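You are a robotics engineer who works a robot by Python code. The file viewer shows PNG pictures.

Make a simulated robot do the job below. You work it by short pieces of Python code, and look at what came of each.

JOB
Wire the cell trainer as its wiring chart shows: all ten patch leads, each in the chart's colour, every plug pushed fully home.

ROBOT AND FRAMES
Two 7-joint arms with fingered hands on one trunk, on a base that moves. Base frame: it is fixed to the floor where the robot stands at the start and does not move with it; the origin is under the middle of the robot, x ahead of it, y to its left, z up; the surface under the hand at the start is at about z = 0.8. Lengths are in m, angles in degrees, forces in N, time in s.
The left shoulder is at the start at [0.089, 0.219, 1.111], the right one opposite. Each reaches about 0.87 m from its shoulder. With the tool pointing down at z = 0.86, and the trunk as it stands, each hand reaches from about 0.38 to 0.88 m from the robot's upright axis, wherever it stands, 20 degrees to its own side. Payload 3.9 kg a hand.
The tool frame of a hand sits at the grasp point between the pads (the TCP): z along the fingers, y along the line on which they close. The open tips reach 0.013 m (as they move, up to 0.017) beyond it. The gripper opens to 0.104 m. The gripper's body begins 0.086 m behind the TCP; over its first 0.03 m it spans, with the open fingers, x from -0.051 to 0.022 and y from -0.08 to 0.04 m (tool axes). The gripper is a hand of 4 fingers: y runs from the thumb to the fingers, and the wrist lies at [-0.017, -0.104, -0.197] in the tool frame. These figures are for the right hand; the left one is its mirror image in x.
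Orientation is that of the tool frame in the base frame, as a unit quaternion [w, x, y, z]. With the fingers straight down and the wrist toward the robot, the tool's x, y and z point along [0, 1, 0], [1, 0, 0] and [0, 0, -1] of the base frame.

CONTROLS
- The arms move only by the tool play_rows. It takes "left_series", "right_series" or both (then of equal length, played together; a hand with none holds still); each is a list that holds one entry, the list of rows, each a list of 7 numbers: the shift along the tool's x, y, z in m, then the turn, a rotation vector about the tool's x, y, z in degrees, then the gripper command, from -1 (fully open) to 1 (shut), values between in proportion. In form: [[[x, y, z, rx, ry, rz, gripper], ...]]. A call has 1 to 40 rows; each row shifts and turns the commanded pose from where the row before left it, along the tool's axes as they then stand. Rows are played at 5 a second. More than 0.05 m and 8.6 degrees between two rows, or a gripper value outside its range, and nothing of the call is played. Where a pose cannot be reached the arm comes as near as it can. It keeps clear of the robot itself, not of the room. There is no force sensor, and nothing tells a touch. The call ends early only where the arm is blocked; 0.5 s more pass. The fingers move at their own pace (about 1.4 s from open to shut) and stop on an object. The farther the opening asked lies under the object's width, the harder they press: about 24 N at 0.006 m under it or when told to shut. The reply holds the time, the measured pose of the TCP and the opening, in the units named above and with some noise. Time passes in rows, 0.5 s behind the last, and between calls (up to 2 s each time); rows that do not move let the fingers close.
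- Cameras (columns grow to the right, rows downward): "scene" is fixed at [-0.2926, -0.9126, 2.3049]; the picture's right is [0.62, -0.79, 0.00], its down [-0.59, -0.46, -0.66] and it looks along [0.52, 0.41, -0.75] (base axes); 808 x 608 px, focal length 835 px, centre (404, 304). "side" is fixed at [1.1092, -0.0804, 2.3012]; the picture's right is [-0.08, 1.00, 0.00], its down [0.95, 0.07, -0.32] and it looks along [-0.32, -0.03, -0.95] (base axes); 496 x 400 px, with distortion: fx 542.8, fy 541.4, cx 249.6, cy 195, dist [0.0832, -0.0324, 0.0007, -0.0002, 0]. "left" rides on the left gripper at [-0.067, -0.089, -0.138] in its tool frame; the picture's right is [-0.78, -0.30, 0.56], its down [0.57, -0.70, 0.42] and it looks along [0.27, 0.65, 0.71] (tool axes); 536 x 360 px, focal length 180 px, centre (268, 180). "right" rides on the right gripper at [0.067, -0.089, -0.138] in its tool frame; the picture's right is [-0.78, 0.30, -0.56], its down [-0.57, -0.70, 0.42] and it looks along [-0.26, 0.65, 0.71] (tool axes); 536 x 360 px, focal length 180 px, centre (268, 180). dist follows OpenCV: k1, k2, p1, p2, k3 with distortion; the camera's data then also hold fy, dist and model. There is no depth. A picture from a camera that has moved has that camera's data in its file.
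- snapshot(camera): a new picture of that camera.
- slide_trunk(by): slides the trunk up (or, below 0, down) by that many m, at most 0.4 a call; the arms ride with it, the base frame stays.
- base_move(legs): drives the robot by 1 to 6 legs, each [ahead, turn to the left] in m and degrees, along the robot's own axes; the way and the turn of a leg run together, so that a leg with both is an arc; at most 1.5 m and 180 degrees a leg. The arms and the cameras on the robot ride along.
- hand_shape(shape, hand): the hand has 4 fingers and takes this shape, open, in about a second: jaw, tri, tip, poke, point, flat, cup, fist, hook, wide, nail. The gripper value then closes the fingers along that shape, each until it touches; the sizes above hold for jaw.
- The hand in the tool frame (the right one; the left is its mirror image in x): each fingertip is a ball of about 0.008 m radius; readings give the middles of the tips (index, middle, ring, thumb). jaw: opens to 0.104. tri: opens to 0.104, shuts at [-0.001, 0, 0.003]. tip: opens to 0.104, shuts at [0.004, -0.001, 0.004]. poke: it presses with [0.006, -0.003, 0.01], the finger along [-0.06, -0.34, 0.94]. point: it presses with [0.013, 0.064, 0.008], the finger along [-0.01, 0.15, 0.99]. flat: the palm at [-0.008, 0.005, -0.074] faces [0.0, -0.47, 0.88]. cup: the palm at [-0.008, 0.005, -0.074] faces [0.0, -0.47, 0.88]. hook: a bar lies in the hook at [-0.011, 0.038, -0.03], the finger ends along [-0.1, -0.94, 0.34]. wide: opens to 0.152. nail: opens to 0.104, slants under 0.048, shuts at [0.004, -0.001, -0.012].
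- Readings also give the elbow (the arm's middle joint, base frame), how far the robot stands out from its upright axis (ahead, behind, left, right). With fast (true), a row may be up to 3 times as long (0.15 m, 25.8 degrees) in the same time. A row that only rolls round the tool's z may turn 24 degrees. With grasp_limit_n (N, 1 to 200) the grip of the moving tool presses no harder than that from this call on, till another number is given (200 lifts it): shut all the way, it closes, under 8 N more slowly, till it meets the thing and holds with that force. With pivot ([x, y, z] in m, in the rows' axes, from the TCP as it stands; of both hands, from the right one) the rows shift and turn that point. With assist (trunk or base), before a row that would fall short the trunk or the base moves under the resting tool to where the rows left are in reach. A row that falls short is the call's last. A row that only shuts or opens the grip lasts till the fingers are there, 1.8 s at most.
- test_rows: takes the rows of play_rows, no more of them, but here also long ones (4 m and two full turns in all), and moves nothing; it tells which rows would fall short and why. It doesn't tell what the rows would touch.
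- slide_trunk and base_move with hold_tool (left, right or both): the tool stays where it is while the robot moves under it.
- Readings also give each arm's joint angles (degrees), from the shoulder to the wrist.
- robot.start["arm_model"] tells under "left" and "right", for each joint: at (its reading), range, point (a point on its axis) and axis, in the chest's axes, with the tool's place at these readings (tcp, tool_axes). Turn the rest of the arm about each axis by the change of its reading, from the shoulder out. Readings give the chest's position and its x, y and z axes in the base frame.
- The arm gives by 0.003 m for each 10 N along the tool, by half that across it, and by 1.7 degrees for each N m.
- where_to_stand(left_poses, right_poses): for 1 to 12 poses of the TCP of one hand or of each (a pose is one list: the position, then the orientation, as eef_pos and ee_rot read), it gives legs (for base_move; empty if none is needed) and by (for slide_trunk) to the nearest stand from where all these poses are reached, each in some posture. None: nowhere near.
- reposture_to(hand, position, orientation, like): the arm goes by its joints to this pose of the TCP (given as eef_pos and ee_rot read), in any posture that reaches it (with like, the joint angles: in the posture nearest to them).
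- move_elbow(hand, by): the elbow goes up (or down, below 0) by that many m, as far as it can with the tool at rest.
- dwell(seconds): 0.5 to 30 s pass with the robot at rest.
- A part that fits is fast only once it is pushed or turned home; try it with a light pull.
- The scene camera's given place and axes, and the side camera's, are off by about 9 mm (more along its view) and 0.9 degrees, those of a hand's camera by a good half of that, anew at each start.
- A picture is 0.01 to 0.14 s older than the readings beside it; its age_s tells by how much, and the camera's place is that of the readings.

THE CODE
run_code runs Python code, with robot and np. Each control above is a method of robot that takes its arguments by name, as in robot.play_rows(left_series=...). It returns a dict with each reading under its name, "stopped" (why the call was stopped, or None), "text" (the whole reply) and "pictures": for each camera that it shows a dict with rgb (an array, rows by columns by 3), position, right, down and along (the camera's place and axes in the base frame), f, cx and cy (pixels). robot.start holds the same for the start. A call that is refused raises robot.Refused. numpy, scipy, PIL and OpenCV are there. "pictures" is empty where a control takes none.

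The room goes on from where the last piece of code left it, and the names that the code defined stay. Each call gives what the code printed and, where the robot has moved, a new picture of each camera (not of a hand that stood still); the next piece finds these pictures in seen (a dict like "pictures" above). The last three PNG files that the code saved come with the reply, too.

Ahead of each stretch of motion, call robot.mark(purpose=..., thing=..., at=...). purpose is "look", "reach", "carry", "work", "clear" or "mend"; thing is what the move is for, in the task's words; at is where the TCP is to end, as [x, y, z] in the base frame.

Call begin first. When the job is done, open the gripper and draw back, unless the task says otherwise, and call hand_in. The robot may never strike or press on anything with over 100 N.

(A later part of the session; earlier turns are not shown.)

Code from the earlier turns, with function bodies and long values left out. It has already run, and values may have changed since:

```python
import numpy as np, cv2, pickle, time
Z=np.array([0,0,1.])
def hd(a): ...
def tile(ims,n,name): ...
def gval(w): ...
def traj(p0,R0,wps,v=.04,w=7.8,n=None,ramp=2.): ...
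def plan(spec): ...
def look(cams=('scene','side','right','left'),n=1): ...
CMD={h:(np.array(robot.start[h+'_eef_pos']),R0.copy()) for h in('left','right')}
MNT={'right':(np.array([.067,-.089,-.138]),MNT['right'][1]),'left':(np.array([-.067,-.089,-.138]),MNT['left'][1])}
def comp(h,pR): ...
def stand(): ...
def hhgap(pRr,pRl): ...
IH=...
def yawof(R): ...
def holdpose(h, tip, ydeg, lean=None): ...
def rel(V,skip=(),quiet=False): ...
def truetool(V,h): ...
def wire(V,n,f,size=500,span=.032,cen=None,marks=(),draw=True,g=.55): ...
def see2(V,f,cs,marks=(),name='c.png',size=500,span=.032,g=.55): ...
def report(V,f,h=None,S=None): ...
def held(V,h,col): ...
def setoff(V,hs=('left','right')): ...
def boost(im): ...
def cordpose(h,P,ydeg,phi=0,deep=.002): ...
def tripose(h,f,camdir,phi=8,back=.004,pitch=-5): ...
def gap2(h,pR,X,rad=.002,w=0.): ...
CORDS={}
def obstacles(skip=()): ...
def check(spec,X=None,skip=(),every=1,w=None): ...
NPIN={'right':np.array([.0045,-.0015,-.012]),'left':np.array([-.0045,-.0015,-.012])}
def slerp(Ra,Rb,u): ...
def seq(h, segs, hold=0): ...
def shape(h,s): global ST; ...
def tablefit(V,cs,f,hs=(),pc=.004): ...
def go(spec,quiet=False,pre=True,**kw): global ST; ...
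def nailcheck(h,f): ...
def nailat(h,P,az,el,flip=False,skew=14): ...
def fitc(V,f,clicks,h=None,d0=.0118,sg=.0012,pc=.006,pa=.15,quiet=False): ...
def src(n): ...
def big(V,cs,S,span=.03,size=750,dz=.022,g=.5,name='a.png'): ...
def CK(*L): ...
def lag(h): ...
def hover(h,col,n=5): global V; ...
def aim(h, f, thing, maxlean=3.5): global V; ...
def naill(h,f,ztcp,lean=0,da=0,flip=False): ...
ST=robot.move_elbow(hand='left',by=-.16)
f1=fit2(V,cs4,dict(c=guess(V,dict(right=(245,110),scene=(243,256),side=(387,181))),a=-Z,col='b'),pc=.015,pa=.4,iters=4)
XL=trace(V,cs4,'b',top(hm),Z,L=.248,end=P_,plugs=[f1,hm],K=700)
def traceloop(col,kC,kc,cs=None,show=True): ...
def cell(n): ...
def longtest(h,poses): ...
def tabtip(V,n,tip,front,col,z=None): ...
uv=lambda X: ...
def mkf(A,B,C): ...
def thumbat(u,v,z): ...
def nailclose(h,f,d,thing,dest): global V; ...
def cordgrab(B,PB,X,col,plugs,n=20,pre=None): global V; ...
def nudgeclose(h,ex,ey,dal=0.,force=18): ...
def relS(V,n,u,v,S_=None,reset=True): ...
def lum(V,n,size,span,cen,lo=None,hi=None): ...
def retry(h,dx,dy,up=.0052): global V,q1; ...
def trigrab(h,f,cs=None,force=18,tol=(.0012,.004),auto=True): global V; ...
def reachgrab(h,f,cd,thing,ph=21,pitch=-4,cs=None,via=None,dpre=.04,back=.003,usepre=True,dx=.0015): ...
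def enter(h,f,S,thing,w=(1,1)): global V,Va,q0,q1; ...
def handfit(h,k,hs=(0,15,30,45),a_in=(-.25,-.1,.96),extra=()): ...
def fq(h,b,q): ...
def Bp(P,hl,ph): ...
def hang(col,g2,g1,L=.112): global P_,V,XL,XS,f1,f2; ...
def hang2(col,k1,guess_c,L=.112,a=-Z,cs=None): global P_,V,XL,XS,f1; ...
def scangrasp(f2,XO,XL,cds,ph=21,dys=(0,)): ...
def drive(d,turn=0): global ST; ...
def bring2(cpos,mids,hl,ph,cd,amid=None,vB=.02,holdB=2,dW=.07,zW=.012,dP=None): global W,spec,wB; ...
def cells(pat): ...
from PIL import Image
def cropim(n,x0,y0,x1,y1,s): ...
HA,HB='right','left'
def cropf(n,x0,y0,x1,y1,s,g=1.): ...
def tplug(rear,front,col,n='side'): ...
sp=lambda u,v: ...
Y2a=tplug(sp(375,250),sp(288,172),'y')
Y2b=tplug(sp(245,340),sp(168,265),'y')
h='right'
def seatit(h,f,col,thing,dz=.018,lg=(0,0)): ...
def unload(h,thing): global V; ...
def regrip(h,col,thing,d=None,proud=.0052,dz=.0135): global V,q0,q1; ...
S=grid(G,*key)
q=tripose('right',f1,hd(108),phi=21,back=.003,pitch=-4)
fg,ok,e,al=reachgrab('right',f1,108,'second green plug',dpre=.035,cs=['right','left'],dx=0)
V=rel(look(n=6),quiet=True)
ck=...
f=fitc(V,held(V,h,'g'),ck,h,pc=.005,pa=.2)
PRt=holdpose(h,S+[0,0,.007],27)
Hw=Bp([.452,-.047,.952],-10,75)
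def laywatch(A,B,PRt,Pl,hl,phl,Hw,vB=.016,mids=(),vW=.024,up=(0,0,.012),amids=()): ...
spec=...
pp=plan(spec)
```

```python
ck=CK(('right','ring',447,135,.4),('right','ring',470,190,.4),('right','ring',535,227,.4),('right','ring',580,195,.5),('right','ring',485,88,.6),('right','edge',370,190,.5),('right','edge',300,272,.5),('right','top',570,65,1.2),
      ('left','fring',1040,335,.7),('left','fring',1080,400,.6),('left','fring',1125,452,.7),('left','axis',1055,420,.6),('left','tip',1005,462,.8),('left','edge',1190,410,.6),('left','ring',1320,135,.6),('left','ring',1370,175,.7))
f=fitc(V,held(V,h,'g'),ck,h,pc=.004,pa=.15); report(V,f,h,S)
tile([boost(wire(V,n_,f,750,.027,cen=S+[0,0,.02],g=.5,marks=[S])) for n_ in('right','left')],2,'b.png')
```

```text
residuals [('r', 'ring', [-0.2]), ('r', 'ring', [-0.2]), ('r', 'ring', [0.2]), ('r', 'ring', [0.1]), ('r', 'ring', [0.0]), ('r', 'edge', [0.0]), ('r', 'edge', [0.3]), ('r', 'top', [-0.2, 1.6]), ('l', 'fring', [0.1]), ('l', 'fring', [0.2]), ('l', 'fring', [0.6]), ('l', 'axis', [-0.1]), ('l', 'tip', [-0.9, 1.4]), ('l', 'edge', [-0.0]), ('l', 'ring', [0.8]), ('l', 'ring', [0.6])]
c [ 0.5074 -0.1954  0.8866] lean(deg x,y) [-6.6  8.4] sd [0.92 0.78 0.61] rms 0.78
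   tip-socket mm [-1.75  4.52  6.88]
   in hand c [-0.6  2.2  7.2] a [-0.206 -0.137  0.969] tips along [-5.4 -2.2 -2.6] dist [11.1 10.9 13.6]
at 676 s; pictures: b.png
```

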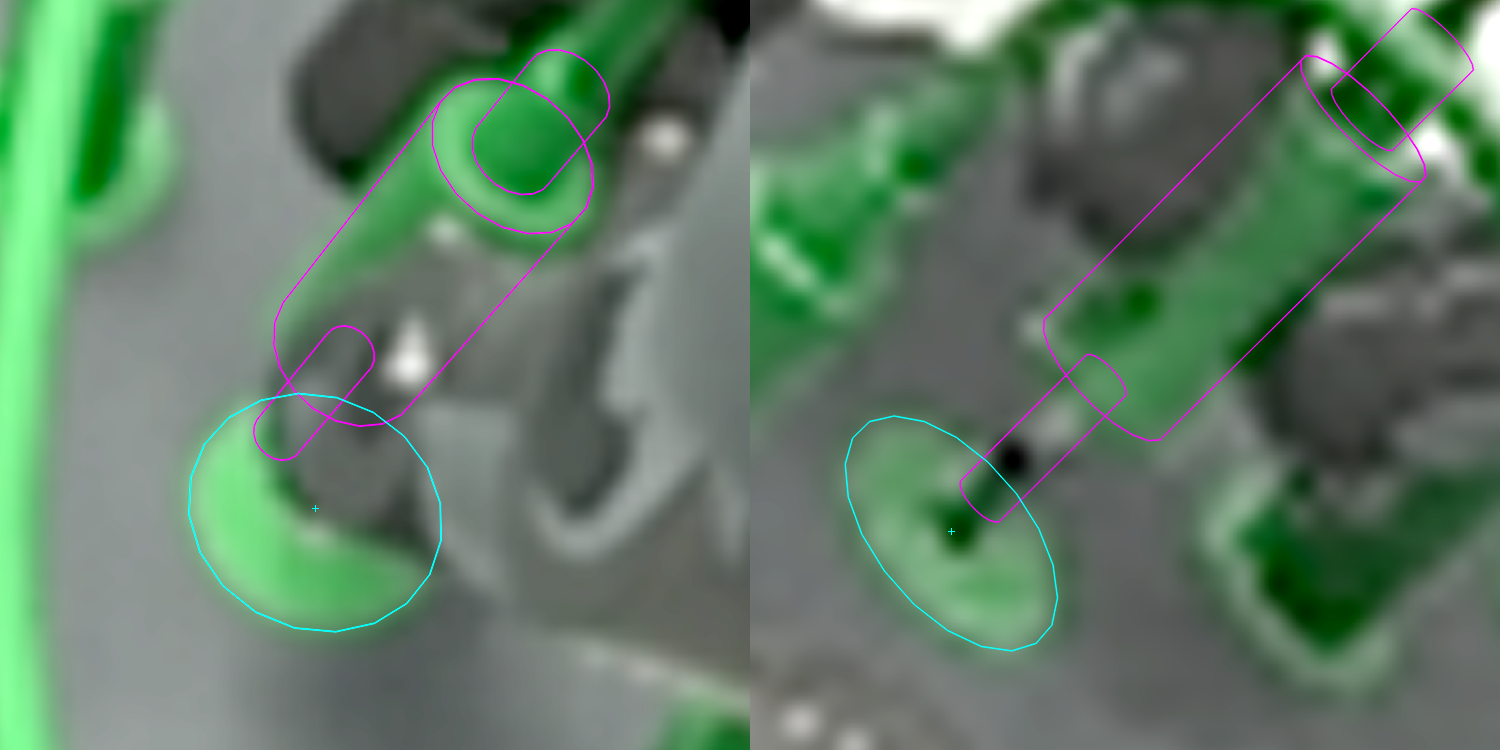

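```python
ck=CK(('right','ring',447,135,.4),('right','ring',470,190,.4),('right','ring',535,227,.4),('right','ring',580,195,.5),('right','ring',485,88,.6),('right','edge',370,190,.5),('right','edge',300,272,.5),
      ('left','fring',1040,335,.7),('left','fring',1080,400,.6),('left','fring',1125,452,.7),('left','axis',1055,420,.6),('left','axis',1010,460,.6),('left','edge',1190,410,.6),('left','ring',1320,135,.9),('left','ring',1370,175,.9))
f=fitc(V,held(V,h,'g'),ck,h,pc=.004,pa=.15); report(V,f,h,S)
PRt=holdpose(h,S+[0,0,.006],27); print(PRt[0],gap2('right',PRt,obstacles(()),.006,.004))
go({h:dict(wps=[comp(h,PRt)],v=.004,w=3.5,ramp=1)}); hover(h,'g')
```

```text
residuals [('r', 'ring', [-0.1]), ('r', 'ring', [-0.2]), ('r', 'ring', [-0.0]), ('r', 'ring', [-0.0]), ('r', 'ring', [0.2]), ('r', 'edge', [-0.0]), ('r', 'edge', [-0.0]), ('l', 'fring', [0.0]), ('l', 'fring', [0.0]), ('l', 'fring', [0.4]), ('l', 'axis', [-0.1]), ('l', 'axis', [-0.3]), ('l', 'edge', [-0.0]), ('l', 'ring', [0.7]), ('l', 'ring', [0.5])]
c [ 0.5074 -0.1952  0.8863] lean(deg x,y) [-7.5  9.8] sd [0.93 0.8  0.72] rms 0.49
   tip-socket mm [-2.21  5.33  6.68]
   in hand c [-0.6  2.2  7.5] a [-0.177 -0.139  0.974] tips along [-5.6 -2.9 -3. ] dist [11.1 10.9 13.7]
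[ 0.5036 -0.1981  0.8933] (15.1, (9, 0))
4 rows, clock 677.1
  right [ 0.5045 -0.1979  0.8932] err [-2.4  0.6  1.7] w 0.001 q [9, 57, -33, 126, 48, -46, 18]
left n 1 dt [ 0.63  0.83 -1.15] dr [ 0.01 -0.    0.  ] sd [0.77 1.92 1.19] max px 0.01
right n 6 dt [ 0.61  0.85 -0.31] dr [-0.    0.02  0.06] sd [0.45 0.44 0.52] max px 0.16
 right true [ 0.5033 -0.1972  0.8939] minus cmd mm [-3.67  1.28  2.44] deg [ 0.03 -0.16 -0.06] tips [[8.4, 10.2, 4.6], [-11.3, 3.7, 2.1], [-0.1, -11.0, 2.7]]
at 677 s; pictures: scene, right, side, a.png, b.png
```

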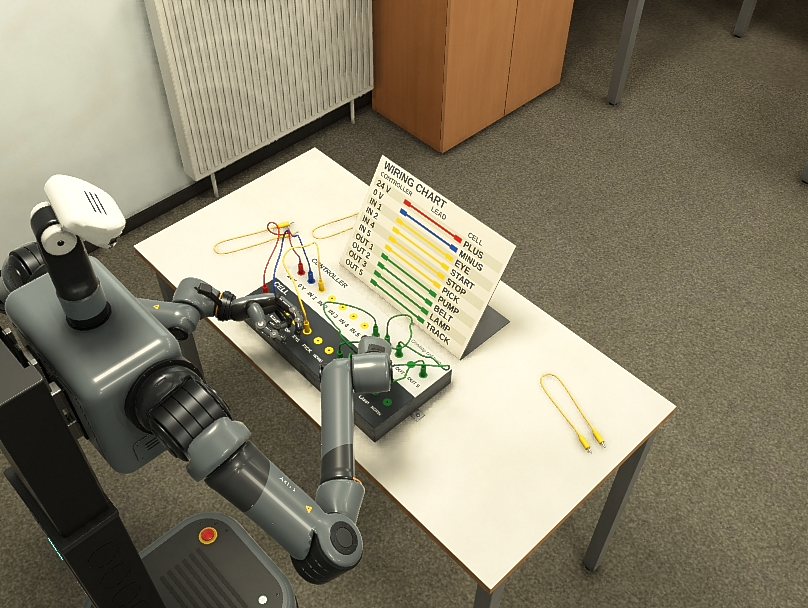

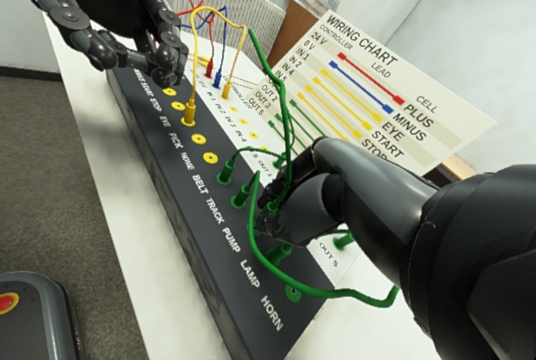

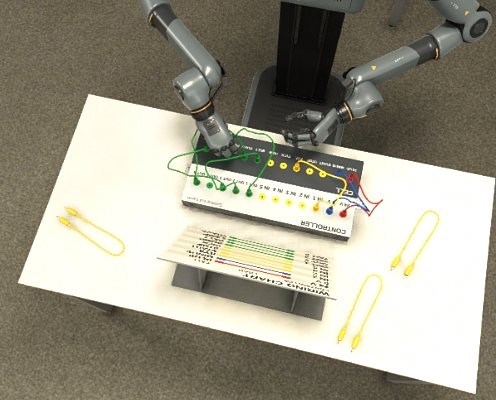

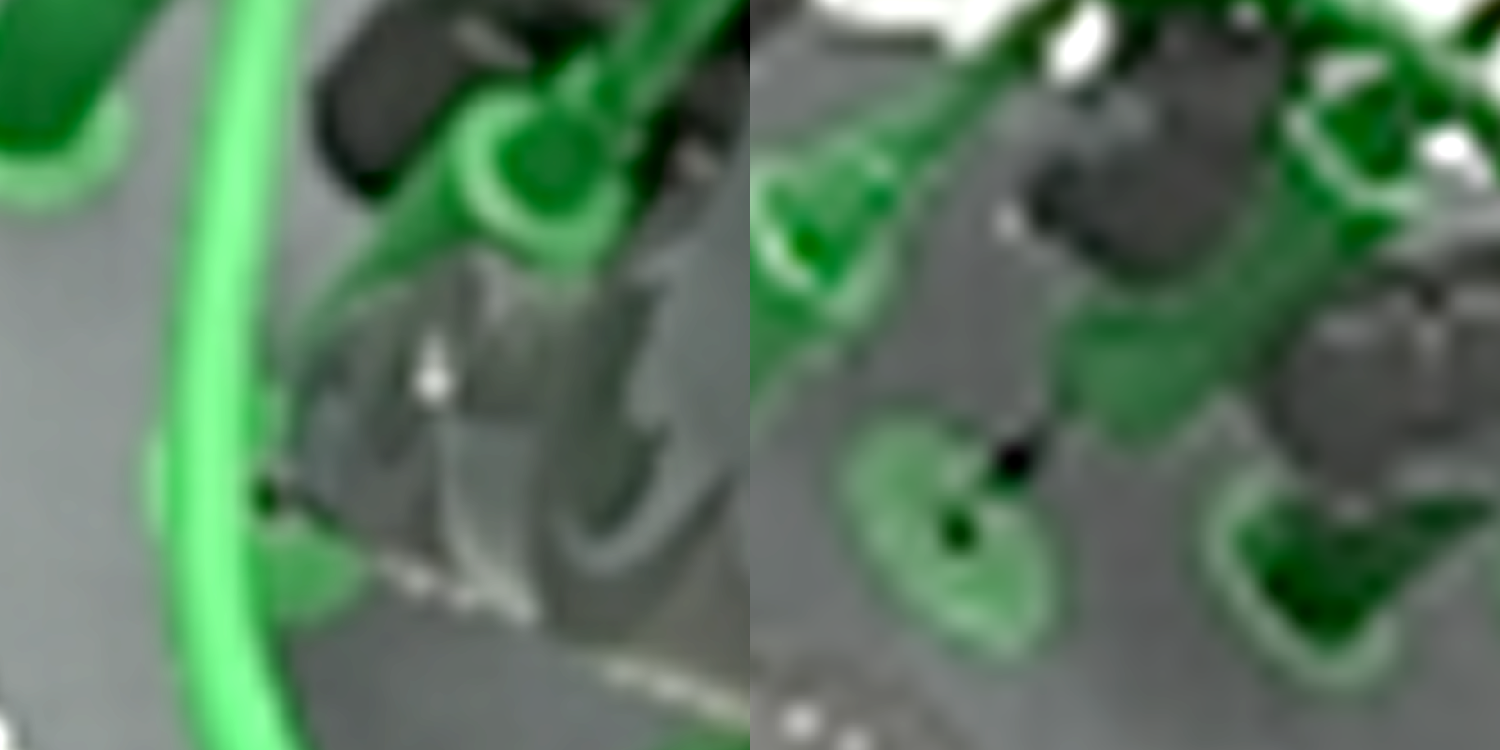

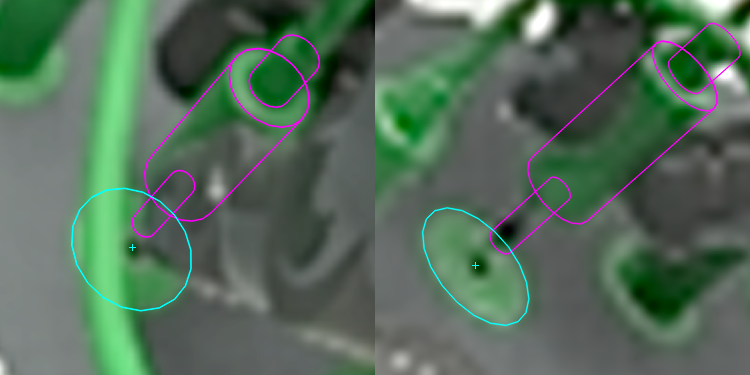

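```python
relS(V,'left',957,531,reset=False)
ck=CK(('right','ring',473,150,.4),('right','ring',495,205,.4),('right','ring',560,243,.4),('right','ring',607,205,.5),('right','ring',505,100,.6),('right','edge',400,195,.5),('right','edge',325,295,.5),
      ('left','fring',1055,335,.7),('left','fring',1078,405,.6),('left','fring',1135,452,.7),('left','axis',1015,460,.5),('left','tip',995,478,1.),('left','edge',1200,405,.6),('left','ring',1300,125,.6),('left','ring',1335,178,.6),('left','ring',1390,200,.6))
f=fitc(V,held(V,h,'g'),ck,h,pc=.004,pa=.1); report(V,f,h,S)
tile([boost(wire(V,n_,f,750,.027,cen=S+[0,0,.02],g=.5,marks=[S])) for n_ in('right','left')],2,'b.png')
```

```text
left turned by deg 0.06
  residuals [('r', 'ring', [-0.1]), ('r', 'ring', [-0.2]), ('r', 'ring', [0.1]), ('r', 'ring', [-0.0]), ('r', 'ring', [0.4]), ('r', 'edge', [0.2]), ('r', 'edge', [-0.2]), ('l', 'fring', [-0.0]), ('l', 'fring', [0.3]), ('l', 'fring', [0.4]), ('l', 'axis', [-0.2]), ('l', 'tip', [0.2, 0.1]), ('l', 'edge', [-0.2]), ('l', 'ring', [0.3]), ('l', 'ring', [0.3]), ('l', 'ring', [-0.2])]
c [ 0.5064 -0.195   0.8862] lean(deg x,y) [-0.  -0.3] sd [0.8  0.76 0.64] rms 0.54
   tip-socket mm [0.33 0.72 6.04]
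   in hand c [-1.   2.6  8.1] a [-0.184 -0.144  0.972] tips along [-6.2 -4.1 -3.5] dist [10.9 11.2 14.3]
at 677 s; pictures: b.png
```

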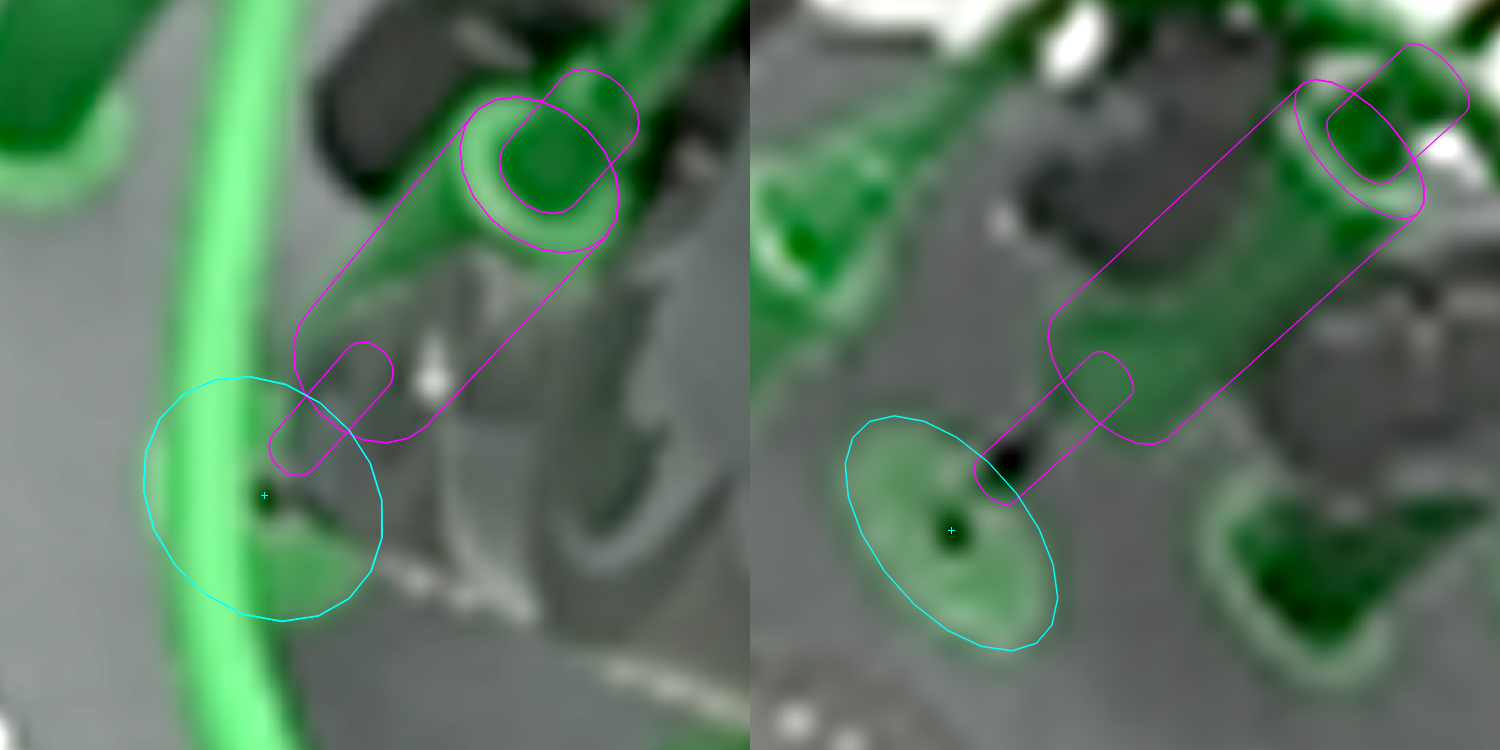

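```python
lg=aim(h,f,'green plug into PUMP')
```

```text
left to go [-0.7  0.1 -1.2]
moved [ 0.5 -1.2 -9. ] lag [ 0.8 -0.5  1. ] off target [ 0.8 -0.5 -3. ]
[[8.4, 10.2, 4.6], [-11.3, 3.7, 2.1], [-0.1, -11.0, 2.7]]
at 679 s; pictures: scene, right, side, a.png
```

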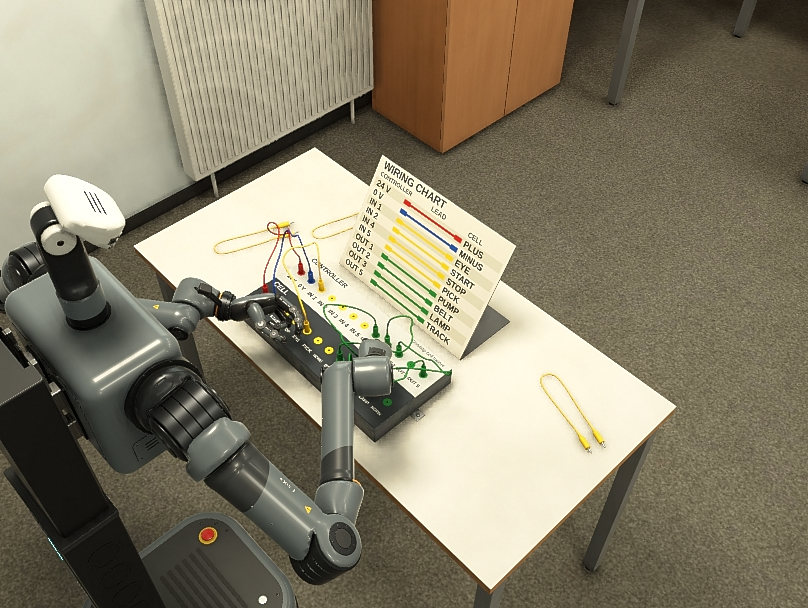

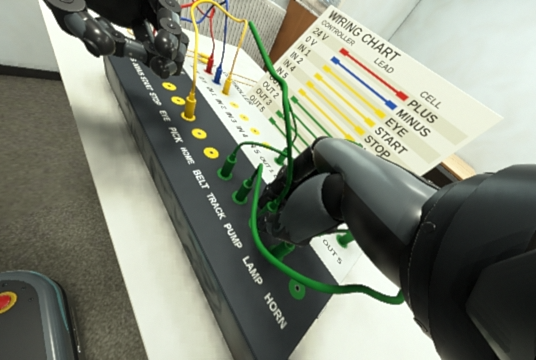

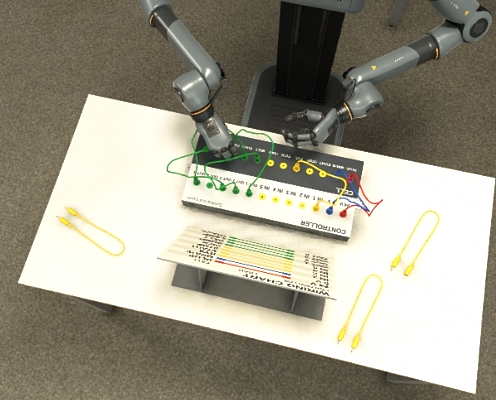

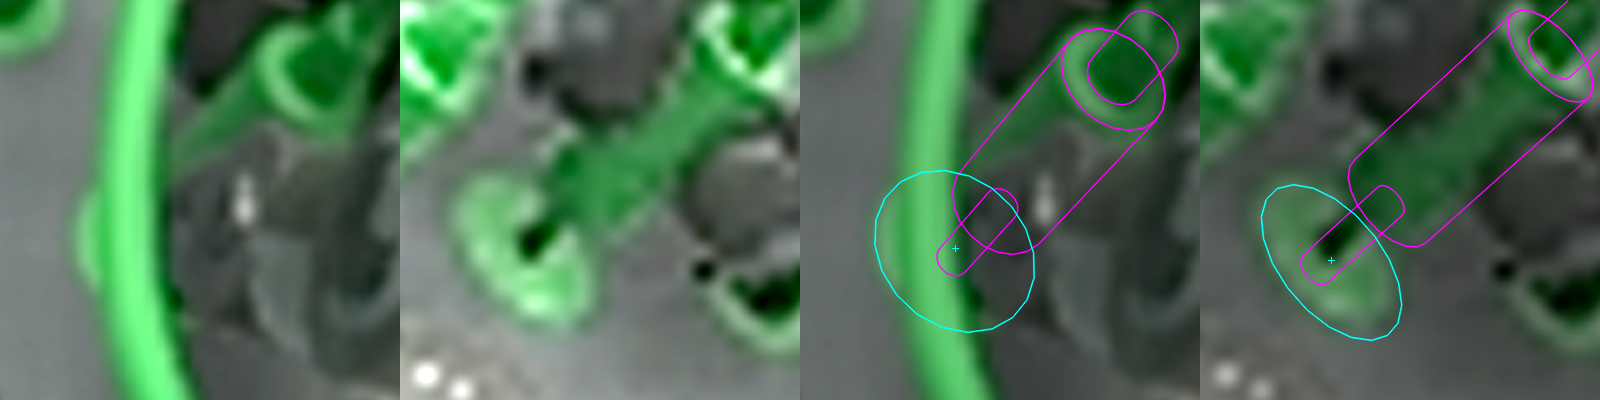

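```python
ok=seatit(h,f,'g','green plug in PUMP',dz=.018,lg=lg); print(ok)
```

```text
left no sockets
pressed: moved [ -1.8   0.4 -11.6] tcp z 0.8733 true-cmd [-3.3  0.9  8.8] tips [[8.3, 10.9, 5.0], [-9.9, -1.9, -0.3], [-0.7, -8.1, 1.5]]
stop - expected mm -1.1
left no sockets
pull: rose [-0.3 -0.1  0.2] true-cmd-off [ 0.1 -0.5 -2.6]
left no sockets
True
at 684 s; pictures: scene, right, side, a.png
```

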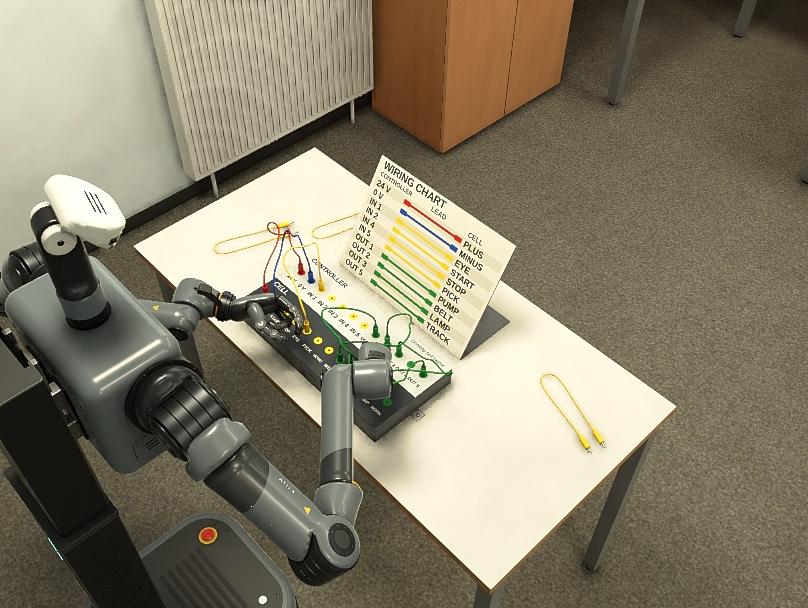

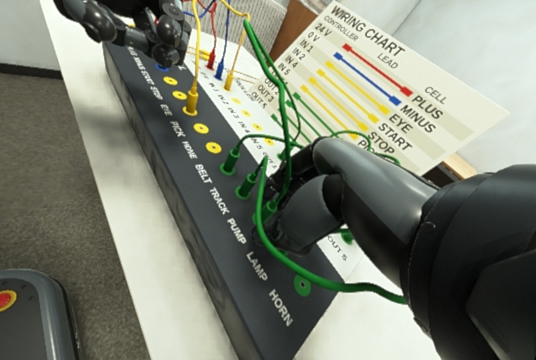

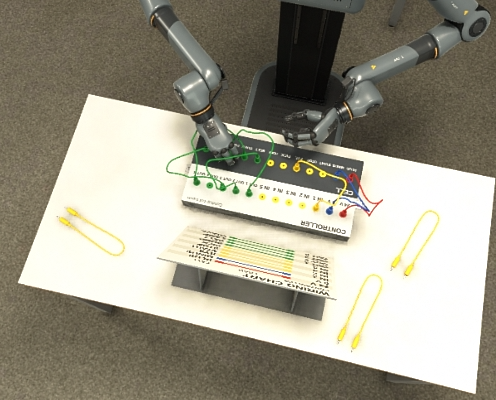

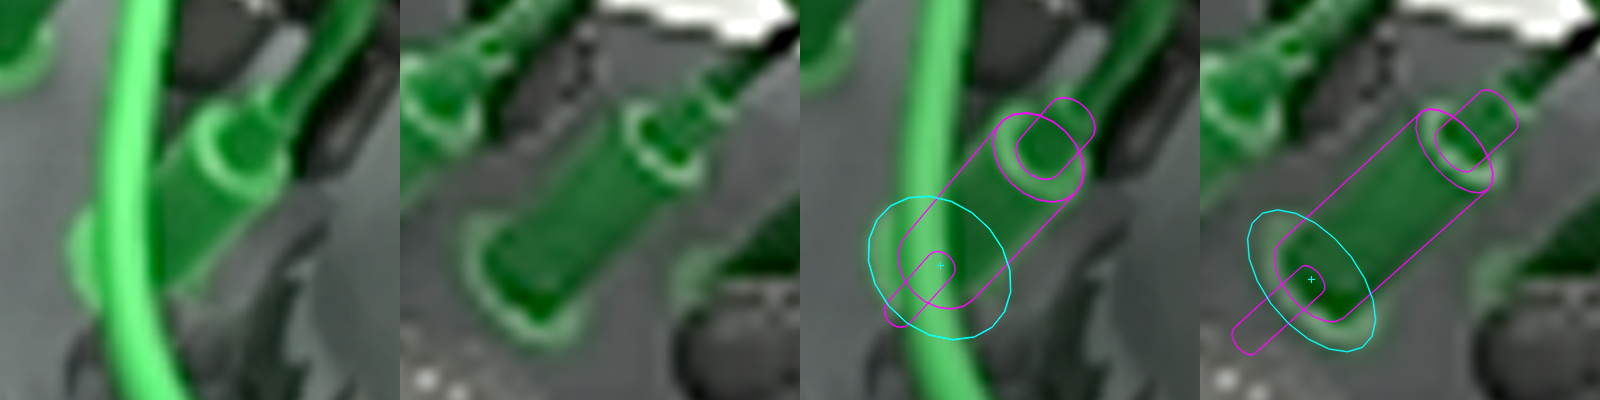

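```python
V=rel(look(n=8),quiet=True)
Y2a=tablefit(V,['side','scene'],Y2a); Y2b=tablefit(V,['side','scene'],Y2b); print(Y2a['c'],Y2a['az'],Y2b['c'],Y2b['az'])
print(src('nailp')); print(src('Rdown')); print(NPIN)
b0=stand()
for d,tn in((0,0),(.06,0),(.10,0),(.13,0),(.10,-10)):
    fw=hd(b0[2]+tn/2)*d; b1=(b0[0]+fw[0],b0[1]+fw[1],b0[2]+tn,b0[3])
    print(d,tn,'flip',[fq('right',b1,naill('right',Y2a,.7968,ln,0,True)) for ln in(-20,-10,0,10,20)],'noflip',[fq('right',b1,naill('right',Y2a,.7968,ln,da)) for ln,da in((0,-12),(0,-25),(-20,-20),(20,-20))],
      [fq('right',b1,nailat('right',P,az,el,True)) for P,az,el in(([.70,-.60,1.0],-120,10),([.68,-.52,1.22],-110,0),([.68,-.52,1.22],-110,20),([.68,-.52,1.22],-110,40))])
Image.fromarray(np.hstack([cropf('scene',525,355,625,465,7,1.5),cropf('side',40,175,140,285,7,1.8)])).save('a.png')
```

```text
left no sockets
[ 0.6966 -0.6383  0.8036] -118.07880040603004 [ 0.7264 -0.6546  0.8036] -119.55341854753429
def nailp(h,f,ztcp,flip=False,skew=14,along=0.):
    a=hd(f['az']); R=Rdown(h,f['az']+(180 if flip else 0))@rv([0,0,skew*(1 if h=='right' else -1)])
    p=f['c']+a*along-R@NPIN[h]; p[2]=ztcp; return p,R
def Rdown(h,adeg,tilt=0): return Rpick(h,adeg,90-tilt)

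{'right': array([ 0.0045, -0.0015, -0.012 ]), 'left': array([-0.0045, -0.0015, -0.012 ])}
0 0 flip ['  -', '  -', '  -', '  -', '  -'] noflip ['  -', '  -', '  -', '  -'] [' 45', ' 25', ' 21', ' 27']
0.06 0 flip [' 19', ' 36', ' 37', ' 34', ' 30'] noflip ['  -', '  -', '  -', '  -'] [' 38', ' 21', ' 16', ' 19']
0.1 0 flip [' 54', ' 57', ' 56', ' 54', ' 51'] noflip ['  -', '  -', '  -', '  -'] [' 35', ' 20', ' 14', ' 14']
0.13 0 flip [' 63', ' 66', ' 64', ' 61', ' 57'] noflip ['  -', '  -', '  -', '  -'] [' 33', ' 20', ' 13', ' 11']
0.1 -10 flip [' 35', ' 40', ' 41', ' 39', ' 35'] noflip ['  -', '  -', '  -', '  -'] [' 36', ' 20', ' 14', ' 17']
at 684 s; pictures: a.png
```

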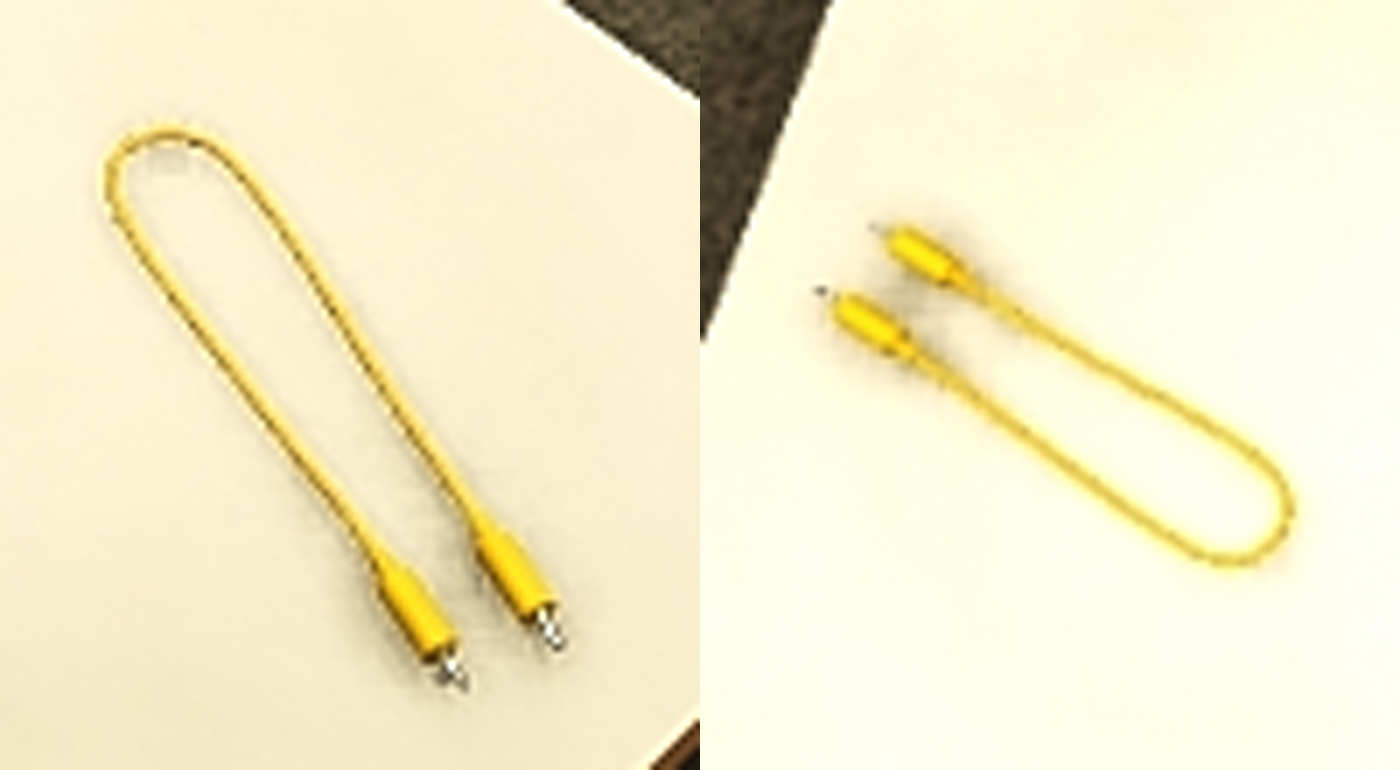

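```python
t0,Rm=MNT['right']
def backp(uv,x):
    d=Rm@np.array([(uv[0]-268)/180,(uv[1]-180)/180,1.]); return (t0+d*(x-t0[0])/d[0])*1e3
for nm,uv,x in(('index tip',(275,189),.009),('index DIP',(279,175),.010),('index mid',(286,165),.011),('index PIP',(294,155),.012),('thumb tip',(268,228),.001),('thumb IP',(266,247),.001)):
    print(nm,backp(uv,x).round(1),backp(uv,x+.006).round(1))
def prj(P):
    y=Rm.T@(np.array(P)-t0); return (y[:2]/y[2]*180+[268,180]).round(1)
print(prj([.0092,.0171,-.012]),prj([.0011,-.0195,-.0132]))
for al in(20,35,50): print(al,prj([.010,.0171+.022*np.cos(np.radians(al)),-.012-.022*np.sin(np.radians(al))]),prj([.001,-.0195-.022*np.cos(np.radians(al)),-.0132-.022*np.sin(np.radians(al))]))
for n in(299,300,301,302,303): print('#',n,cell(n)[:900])
```

```text
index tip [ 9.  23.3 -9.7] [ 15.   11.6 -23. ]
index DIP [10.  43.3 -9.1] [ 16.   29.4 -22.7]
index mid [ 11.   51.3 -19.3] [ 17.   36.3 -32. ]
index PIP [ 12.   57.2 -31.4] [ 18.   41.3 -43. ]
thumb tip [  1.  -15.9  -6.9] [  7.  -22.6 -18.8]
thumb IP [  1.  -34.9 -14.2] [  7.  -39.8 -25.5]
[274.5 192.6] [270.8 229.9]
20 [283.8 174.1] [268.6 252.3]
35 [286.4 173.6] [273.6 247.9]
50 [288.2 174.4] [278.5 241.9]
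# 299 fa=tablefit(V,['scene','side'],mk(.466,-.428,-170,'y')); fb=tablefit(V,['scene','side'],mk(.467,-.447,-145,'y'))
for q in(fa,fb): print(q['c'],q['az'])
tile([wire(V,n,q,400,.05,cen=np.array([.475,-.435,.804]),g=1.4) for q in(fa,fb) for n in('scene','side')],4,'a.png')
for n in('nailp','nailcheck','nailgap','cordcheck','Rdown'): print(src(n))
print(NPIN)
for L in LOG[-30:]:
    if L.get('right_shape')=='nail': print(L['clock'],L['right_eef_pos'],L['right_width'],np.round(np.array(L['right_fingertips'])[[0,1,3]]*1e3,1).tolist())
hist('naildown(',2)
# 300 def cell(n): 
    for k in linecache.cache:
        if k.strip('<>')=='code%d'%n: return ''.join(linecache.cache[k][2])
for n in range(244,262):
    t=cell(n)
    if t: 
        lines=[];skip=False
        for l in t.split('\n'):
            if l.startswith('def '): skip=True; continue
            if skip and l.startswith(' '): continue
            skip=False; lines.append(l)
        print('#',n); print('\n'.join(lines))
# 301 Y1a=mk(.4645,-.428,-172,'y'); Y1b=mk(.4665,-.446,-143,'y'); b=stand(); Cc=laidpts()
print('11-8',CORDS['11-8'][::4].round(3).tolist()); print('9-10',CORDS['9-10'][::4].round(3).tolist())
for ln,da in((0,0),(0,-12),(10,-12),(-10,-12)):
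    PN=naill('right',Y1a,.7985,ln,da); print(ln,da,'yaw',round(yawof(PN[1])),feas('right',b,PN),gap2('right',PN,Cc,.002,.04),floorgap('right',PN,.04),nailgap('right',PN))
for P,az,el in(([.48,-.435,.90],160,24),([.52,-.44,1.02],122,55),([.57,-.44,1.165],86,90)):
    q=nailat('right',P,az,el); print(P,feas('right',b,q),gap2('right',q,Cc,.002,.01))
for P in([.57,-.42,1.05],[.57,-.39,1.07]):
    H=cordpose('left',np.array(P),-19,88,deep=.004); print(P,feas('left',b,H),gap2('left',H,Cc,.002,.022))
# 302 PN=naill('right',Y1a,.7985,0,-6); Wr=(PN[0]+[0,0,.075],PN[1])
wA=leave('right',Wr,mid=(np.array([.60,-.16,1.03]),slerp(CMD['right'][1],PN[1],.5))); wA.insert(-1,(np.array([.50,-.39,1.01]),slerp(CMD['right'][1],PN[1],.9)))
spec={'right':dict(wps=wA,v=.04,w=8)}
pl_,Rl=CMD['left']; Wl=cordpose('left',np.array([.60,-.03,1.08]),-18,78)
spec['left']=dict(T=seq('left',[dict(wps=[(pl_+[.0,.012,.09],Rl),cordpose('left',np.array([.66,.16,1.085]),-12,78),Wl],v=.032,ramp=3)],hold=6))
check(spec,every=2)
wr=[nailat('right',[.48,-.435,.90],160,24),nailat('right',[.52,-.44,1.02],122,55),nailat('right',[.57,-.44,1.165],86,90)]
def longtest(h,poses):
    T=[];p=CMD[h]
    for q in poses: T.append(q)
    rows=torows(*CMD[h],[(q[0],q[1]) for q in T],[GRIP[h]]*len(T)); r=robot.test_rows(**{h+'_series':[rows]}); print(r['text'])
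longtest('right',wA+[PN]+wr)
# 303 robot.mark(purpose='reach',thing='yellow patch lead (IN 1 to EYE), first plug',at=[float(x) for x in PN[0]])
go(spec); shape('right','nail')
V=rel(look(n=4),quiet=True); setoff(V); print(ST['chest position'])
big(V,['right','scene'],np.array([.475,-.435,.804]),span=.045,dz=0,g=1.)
at 684 s; pictures: none, as the robot has not moved
```

```python
X79=traceloop('g',7,9,cs=['right','left','scene','side'])
D_=.07; fw=hd(b0[2])*D_
PN=naill('right',Y2a,.7968,0,0,True); print(yawof(PN[1]))
Wn=(PN[0]+[0,0,.07]-fw,PN[1]); Wl_=cordpose('left',np.array([.545,-.14,1.11]),-19,78)
pr,Rr=CMD['right']; pl_,Rl=CMD['left']
spec={'right':dict(wps=[(pr+[-.002,-.001,.035],Rr,.014),(pr+[-.006,-.008,.10],Rr),(np.array([.51,-.28,1.045]),slerp(Rr,Wn[1],.25)),(np.array([.575,-.47,1.0]),slerp(Rr,Wn[1],.7)),Wn],v=.04,w=8),
      'left':dict(T=seq('left',[dict(wps=[(pl_+[.0,.005,.07],Rl),(np.array([.49,-.07,1.09]),slerp(Rl,Wl_[1],.6)),Wl_],v=.025,ramp=3)],hold=6))}
check(spec,every=2,skip=[(1,9)])
```

```text
[[0.506, -0.196, 0.888], [0.501, -0.193, 0.919], [0.49, -0.182, 0.947], [0.483, -0.165, 0.973], [0.492, -0.136, 0.982], [0.496, -0.106, 0.991], [0.515, -0.081, 0.989], [0.544, -0.083, 0.976], [0.57, -0.094, 0.961], [0.593, -0.108, 0.944], [0.612, -0.125, 0.925], [0.621, -0.137, 0.897]]
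-42.07880040603004
 0 hh  128 | r [ 0.505 -0.199  0.875] floor 8.1 chart 201 plugs 11.2 laid (-4.6, (27, 55)) | l [ 0.452 -0.047  0.953] floor 64.3 chart 291 plugs 51.4 laid (38.4, (33, 192))
 2 hh  125 | r [ 0.504 -0.2    0.9  ] floor 32.5 chart 214 plugs 15.7 laid (-7.3, (23, 247)) | l [ 0.452 -0.047  0.953] floor 64.3 chart 291 plugs 51.4 laid (38.4, (33, 192))
 4 hh  129 | r [ 0.499 -0.206  0.972] floor 104.6 chart 253 plugs 71.4 laid (24.7, (9, 289)) | l [ 0.452 -0.047  0.953] floor 64.3 chart 291 plugs 51.4 laid (38.4, (33, 192))
 6 hh  198 | r [ 0.506 -0.259  1.039] floor 172.3 chart 275 plugs 138.5 laid (63.9, (18, 256)) | l [ 0.452 -0.046  0.958] floor 69.1 chart 294 plugs 54.5 laid (40.1, (33, 193))
 8 hh  267 | r [ 0.523 -0.33   1.04 ] floor 177.2 chart 258 plugs 153.1 laid (53.0, (18, 70)) | l [ 0.452 -0.043  0.995] floor 106.2 chart 312 plugs 83.4 laid (44.2, (9, 303))
10 hh  280 | r [ 0.552 -0.408  1.021] floor 181.8 chart 240 plugs 166.1 laid (64.4, (9, 73)) | l [ 0.457 -0.046  1.046] floor 157.0 chart 332 plugs 127.0 laid (56.1, (18, 303))
12 hh  290 | r [ 0.579 -0.481  0.995] floor 185.5 chart 250 plugs 204.0 laid (117.8, (2, 73)) | l [ 0.488 -0.068  1.088] floor 198.6 chart 320 plugs 163.8 laid (72.9, (31, 304))
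14 hh  305 | r [ 0.599 -0.545  0.955] floor 145.6 chart 277 plugs 237.3 laid (142.5, (46, 72)) | l [ 0.519 -0.102  1.106] floor 215.7 chart 296 plugs 185.7 laid (84.7, (30, 304))
16 hh  332 | r [ 0.617 -0.605  0.899] floor 89.5 chart 276 plugs 237.0 laid (143.1, (46, 73)) | l [ 0.542 -0.134  1.111] floor 220.6 chart 273 plugs 190.2 laid (95.3, (29, 305))
18 hh  361 | r [ 0.625 -0.632  0.867] floor 57.3 chart 269 plugs 238.7 laid (156.5, (46, 73)) | l [ 0.545 -0.138  1.111] floor 220.7 chart 270 plugs 189.0 laid (97.0, (29, 305))
19 rows: every row is in reach
at 684 s; pictures: scene, side, a.png
```

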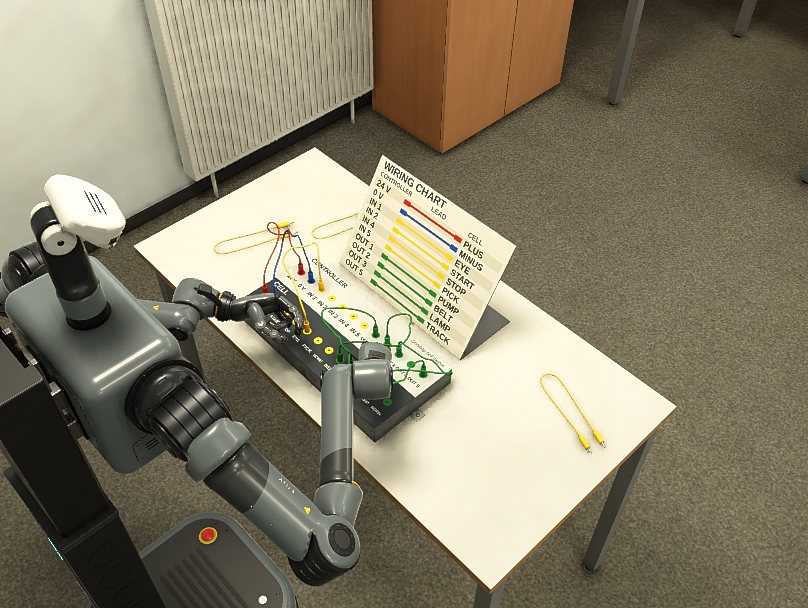

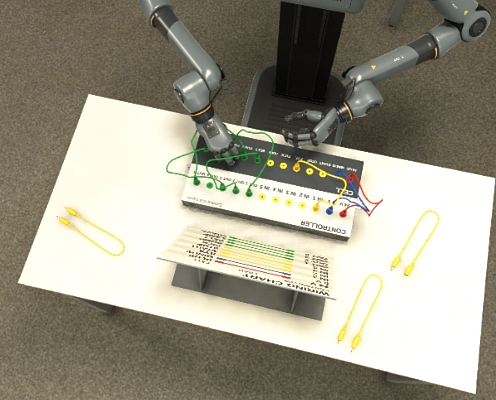

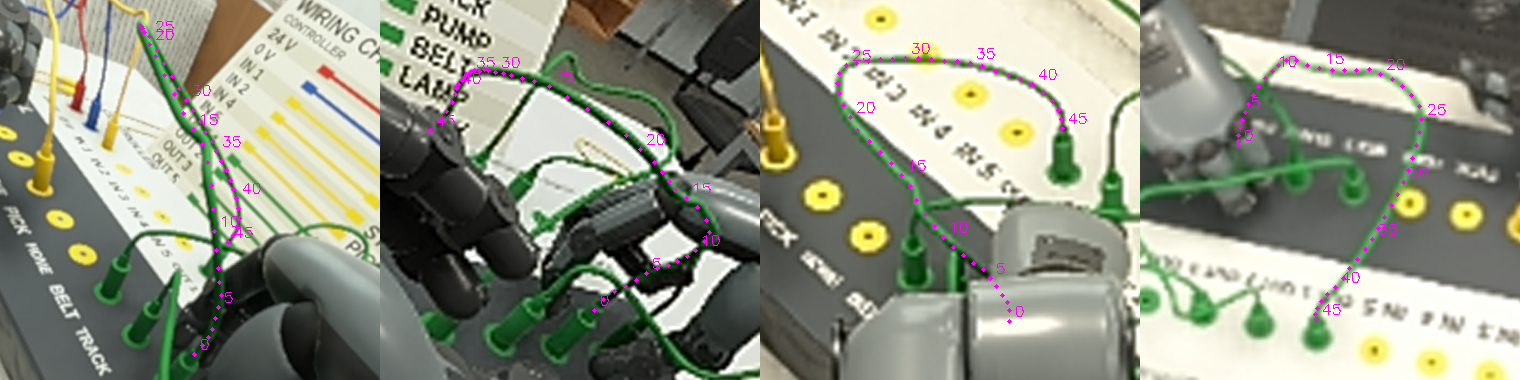

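```python
robot.mark(purpose='reach',thing='yellow patch lead (IN 2 to START), first plug',at=[float(x) for x in PN[0]])
go(spec); drive(D_); shape('right','nail')
V=rel(look(n=4),quiet=True); setoff(V)
fA=tablefit(V,['right'],Y2a,hs=['right']); fN=tablefit(V,['right'],Y2b,hs=['right']); print(fA['c'],fA['az'],fA['rms'],fN['c'],fN['az'],fN['rms']); see2(V,fA,['right','side'],span=.05,g=1.2,size=350)
```

```text
19 rows, clock 688.2
  right [ 0.6216 -0.6348  0.8671] err [-3.8 -2.5  0.3] w 0.0268 q [33, 52, -30, 60, 36, -52, 46]
  left [ 0.5418 -0.1384  1.1128] err [-3.7 -0.1  1.4] w 0.0231 q [29, 47, -44, 124, 45, -22, 93]
base None [0.103, -0.0076, -8.7] [0.1026, -0.0069, 1.2339] 689.8
right no sockets
[ 0.6957 -0.6402  0.8047] -118.55439757558652 0.06807198745291965 [ 0.7258 -0.6566  0.8044] -119.47055760048953 0.06026085566042282
at 691 s; pictures: scene, right, left, side, c.png
```

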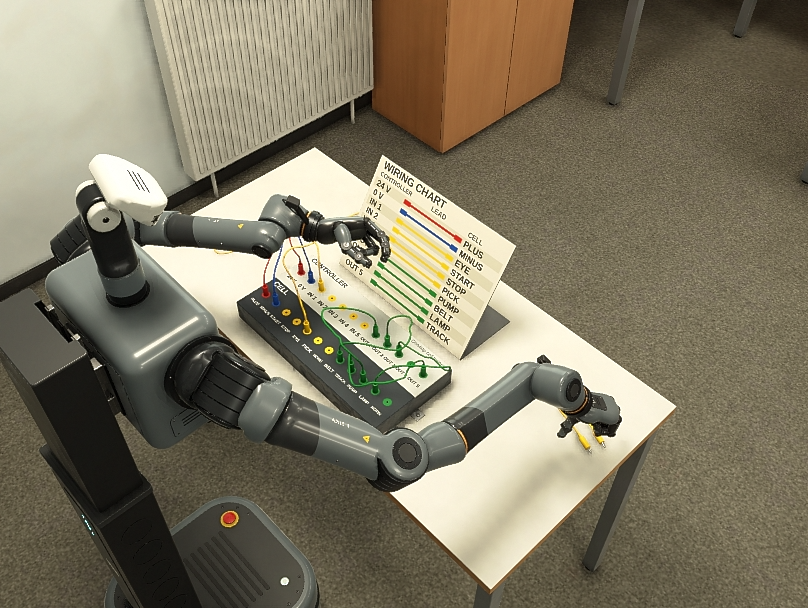

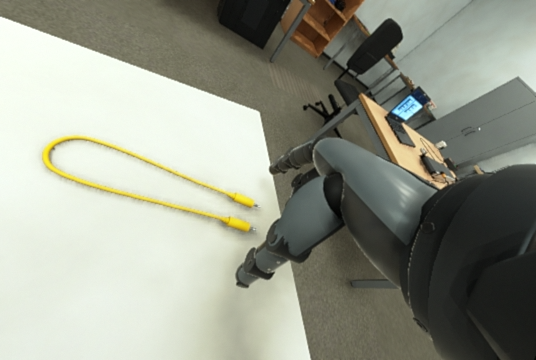

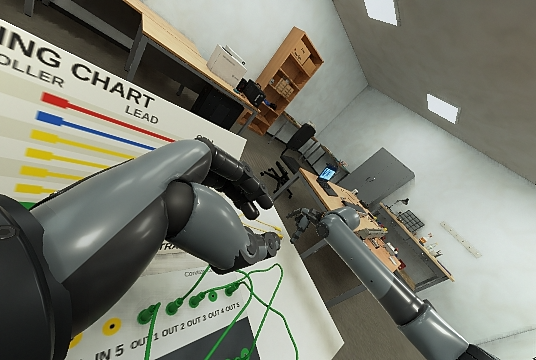

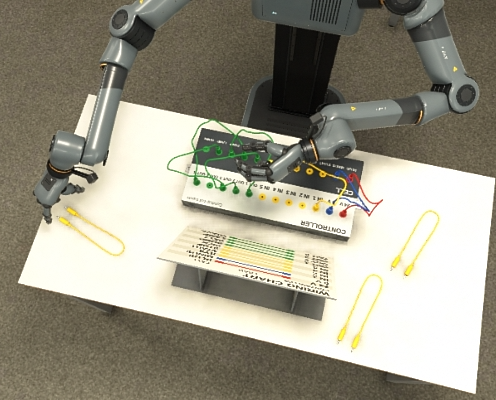

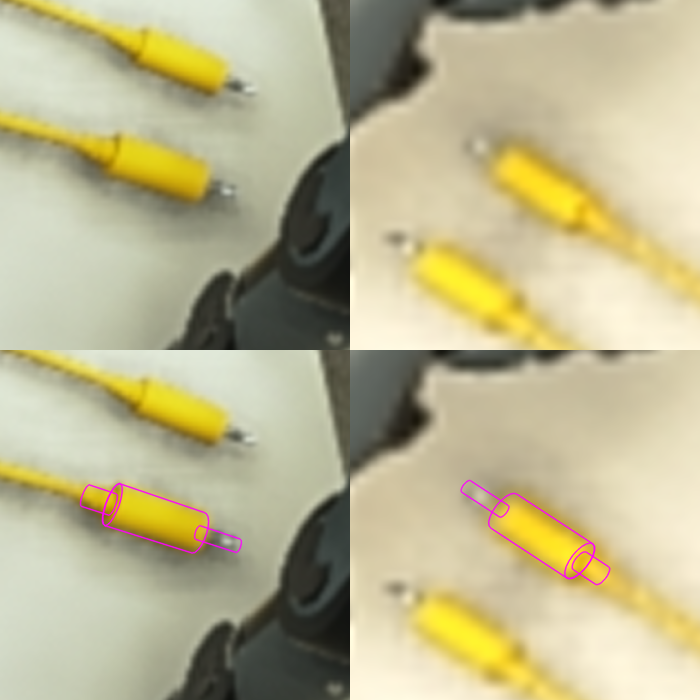

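```python
aw=hd(fA['az']-90); print(aw,(fN['c']-fA['c'])@aw)
fB=dict(fA,c=np.r_[(fA['c']-fA['a']*.002)[:2],.8042])
P1=naill('right',dict(fB,c=fB['c']+aw*.0025),.8038,0,-2,True); P2=naill('right',dict(fB,c=fB['c']+aw*.0185),.7970,0,-5,True)
spec={'right':dict(T=seq('right',[dict(wps=[comp('right',(P1[0]+[0,0,.028],P1[1])),comp('right',P1)+(.008,)],v=.02),dict(wps=[comp('right',P2)],v=.004,ramp=1)]),g=gval(.021),gr=(0,1e-3))}
pp=plan(spec)['right']; print(len(pp[0]),np.round(pp[1],2))
```

```text
[-0.8784  0.478   0.    ] -0.03428017064579966
12 [0.6 0.6 0.6 0.6 0.6 0.6 0.6 0.6 0.6 0.6 0.6 0.6]
at 691 s; pictures: none, as the robot has not moved
```

```python
go(spec)
fA,d=nailcheck('right',dict(fA,c=fA['c']+aw*.013,a=hd(fA['az']-5))); print('lag',lag('right').round(1),fA['az'])
V=rel(look(n=2),quiet=True); p,R=truetool(V,'right'); t=np.array(ST['right_fingertips']); print('tips world',(p+t@R.T).round(4)[[0,3]],(t[[0,3]]*1e3).round(1))
tile([boost(wire(V,n,fA,500,.04,cen=fA['c']+[0,0,.005],g=.9,draw=dd)) for n,dd in(('right',False),('right',True),('scene',False))],3,'a.png')
```

```text
12 rows, clock 693.7
  right [ 0.6813 -0.6331  0.8059] err [3.7 0.9 9. ] w 0.0237 q [31, 47, -31, 55, 27, -48, 55]
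right no sockets
plug - tips: along, across, z [  2.9  12.9 -13.9] tcp z 0.8061
lag [3.7 0.9 9. ] -120.43860595370026
right no sockets
tips world [[ 0.6987 -0.6408  0.8197]
 [ 0.6672 -0.618   0.8186]] [[  8.7  18.8 -13.2]
 [  1.  -19.3 -12.8]]
at 694 s; pictures: scene, right, side, a.png
```

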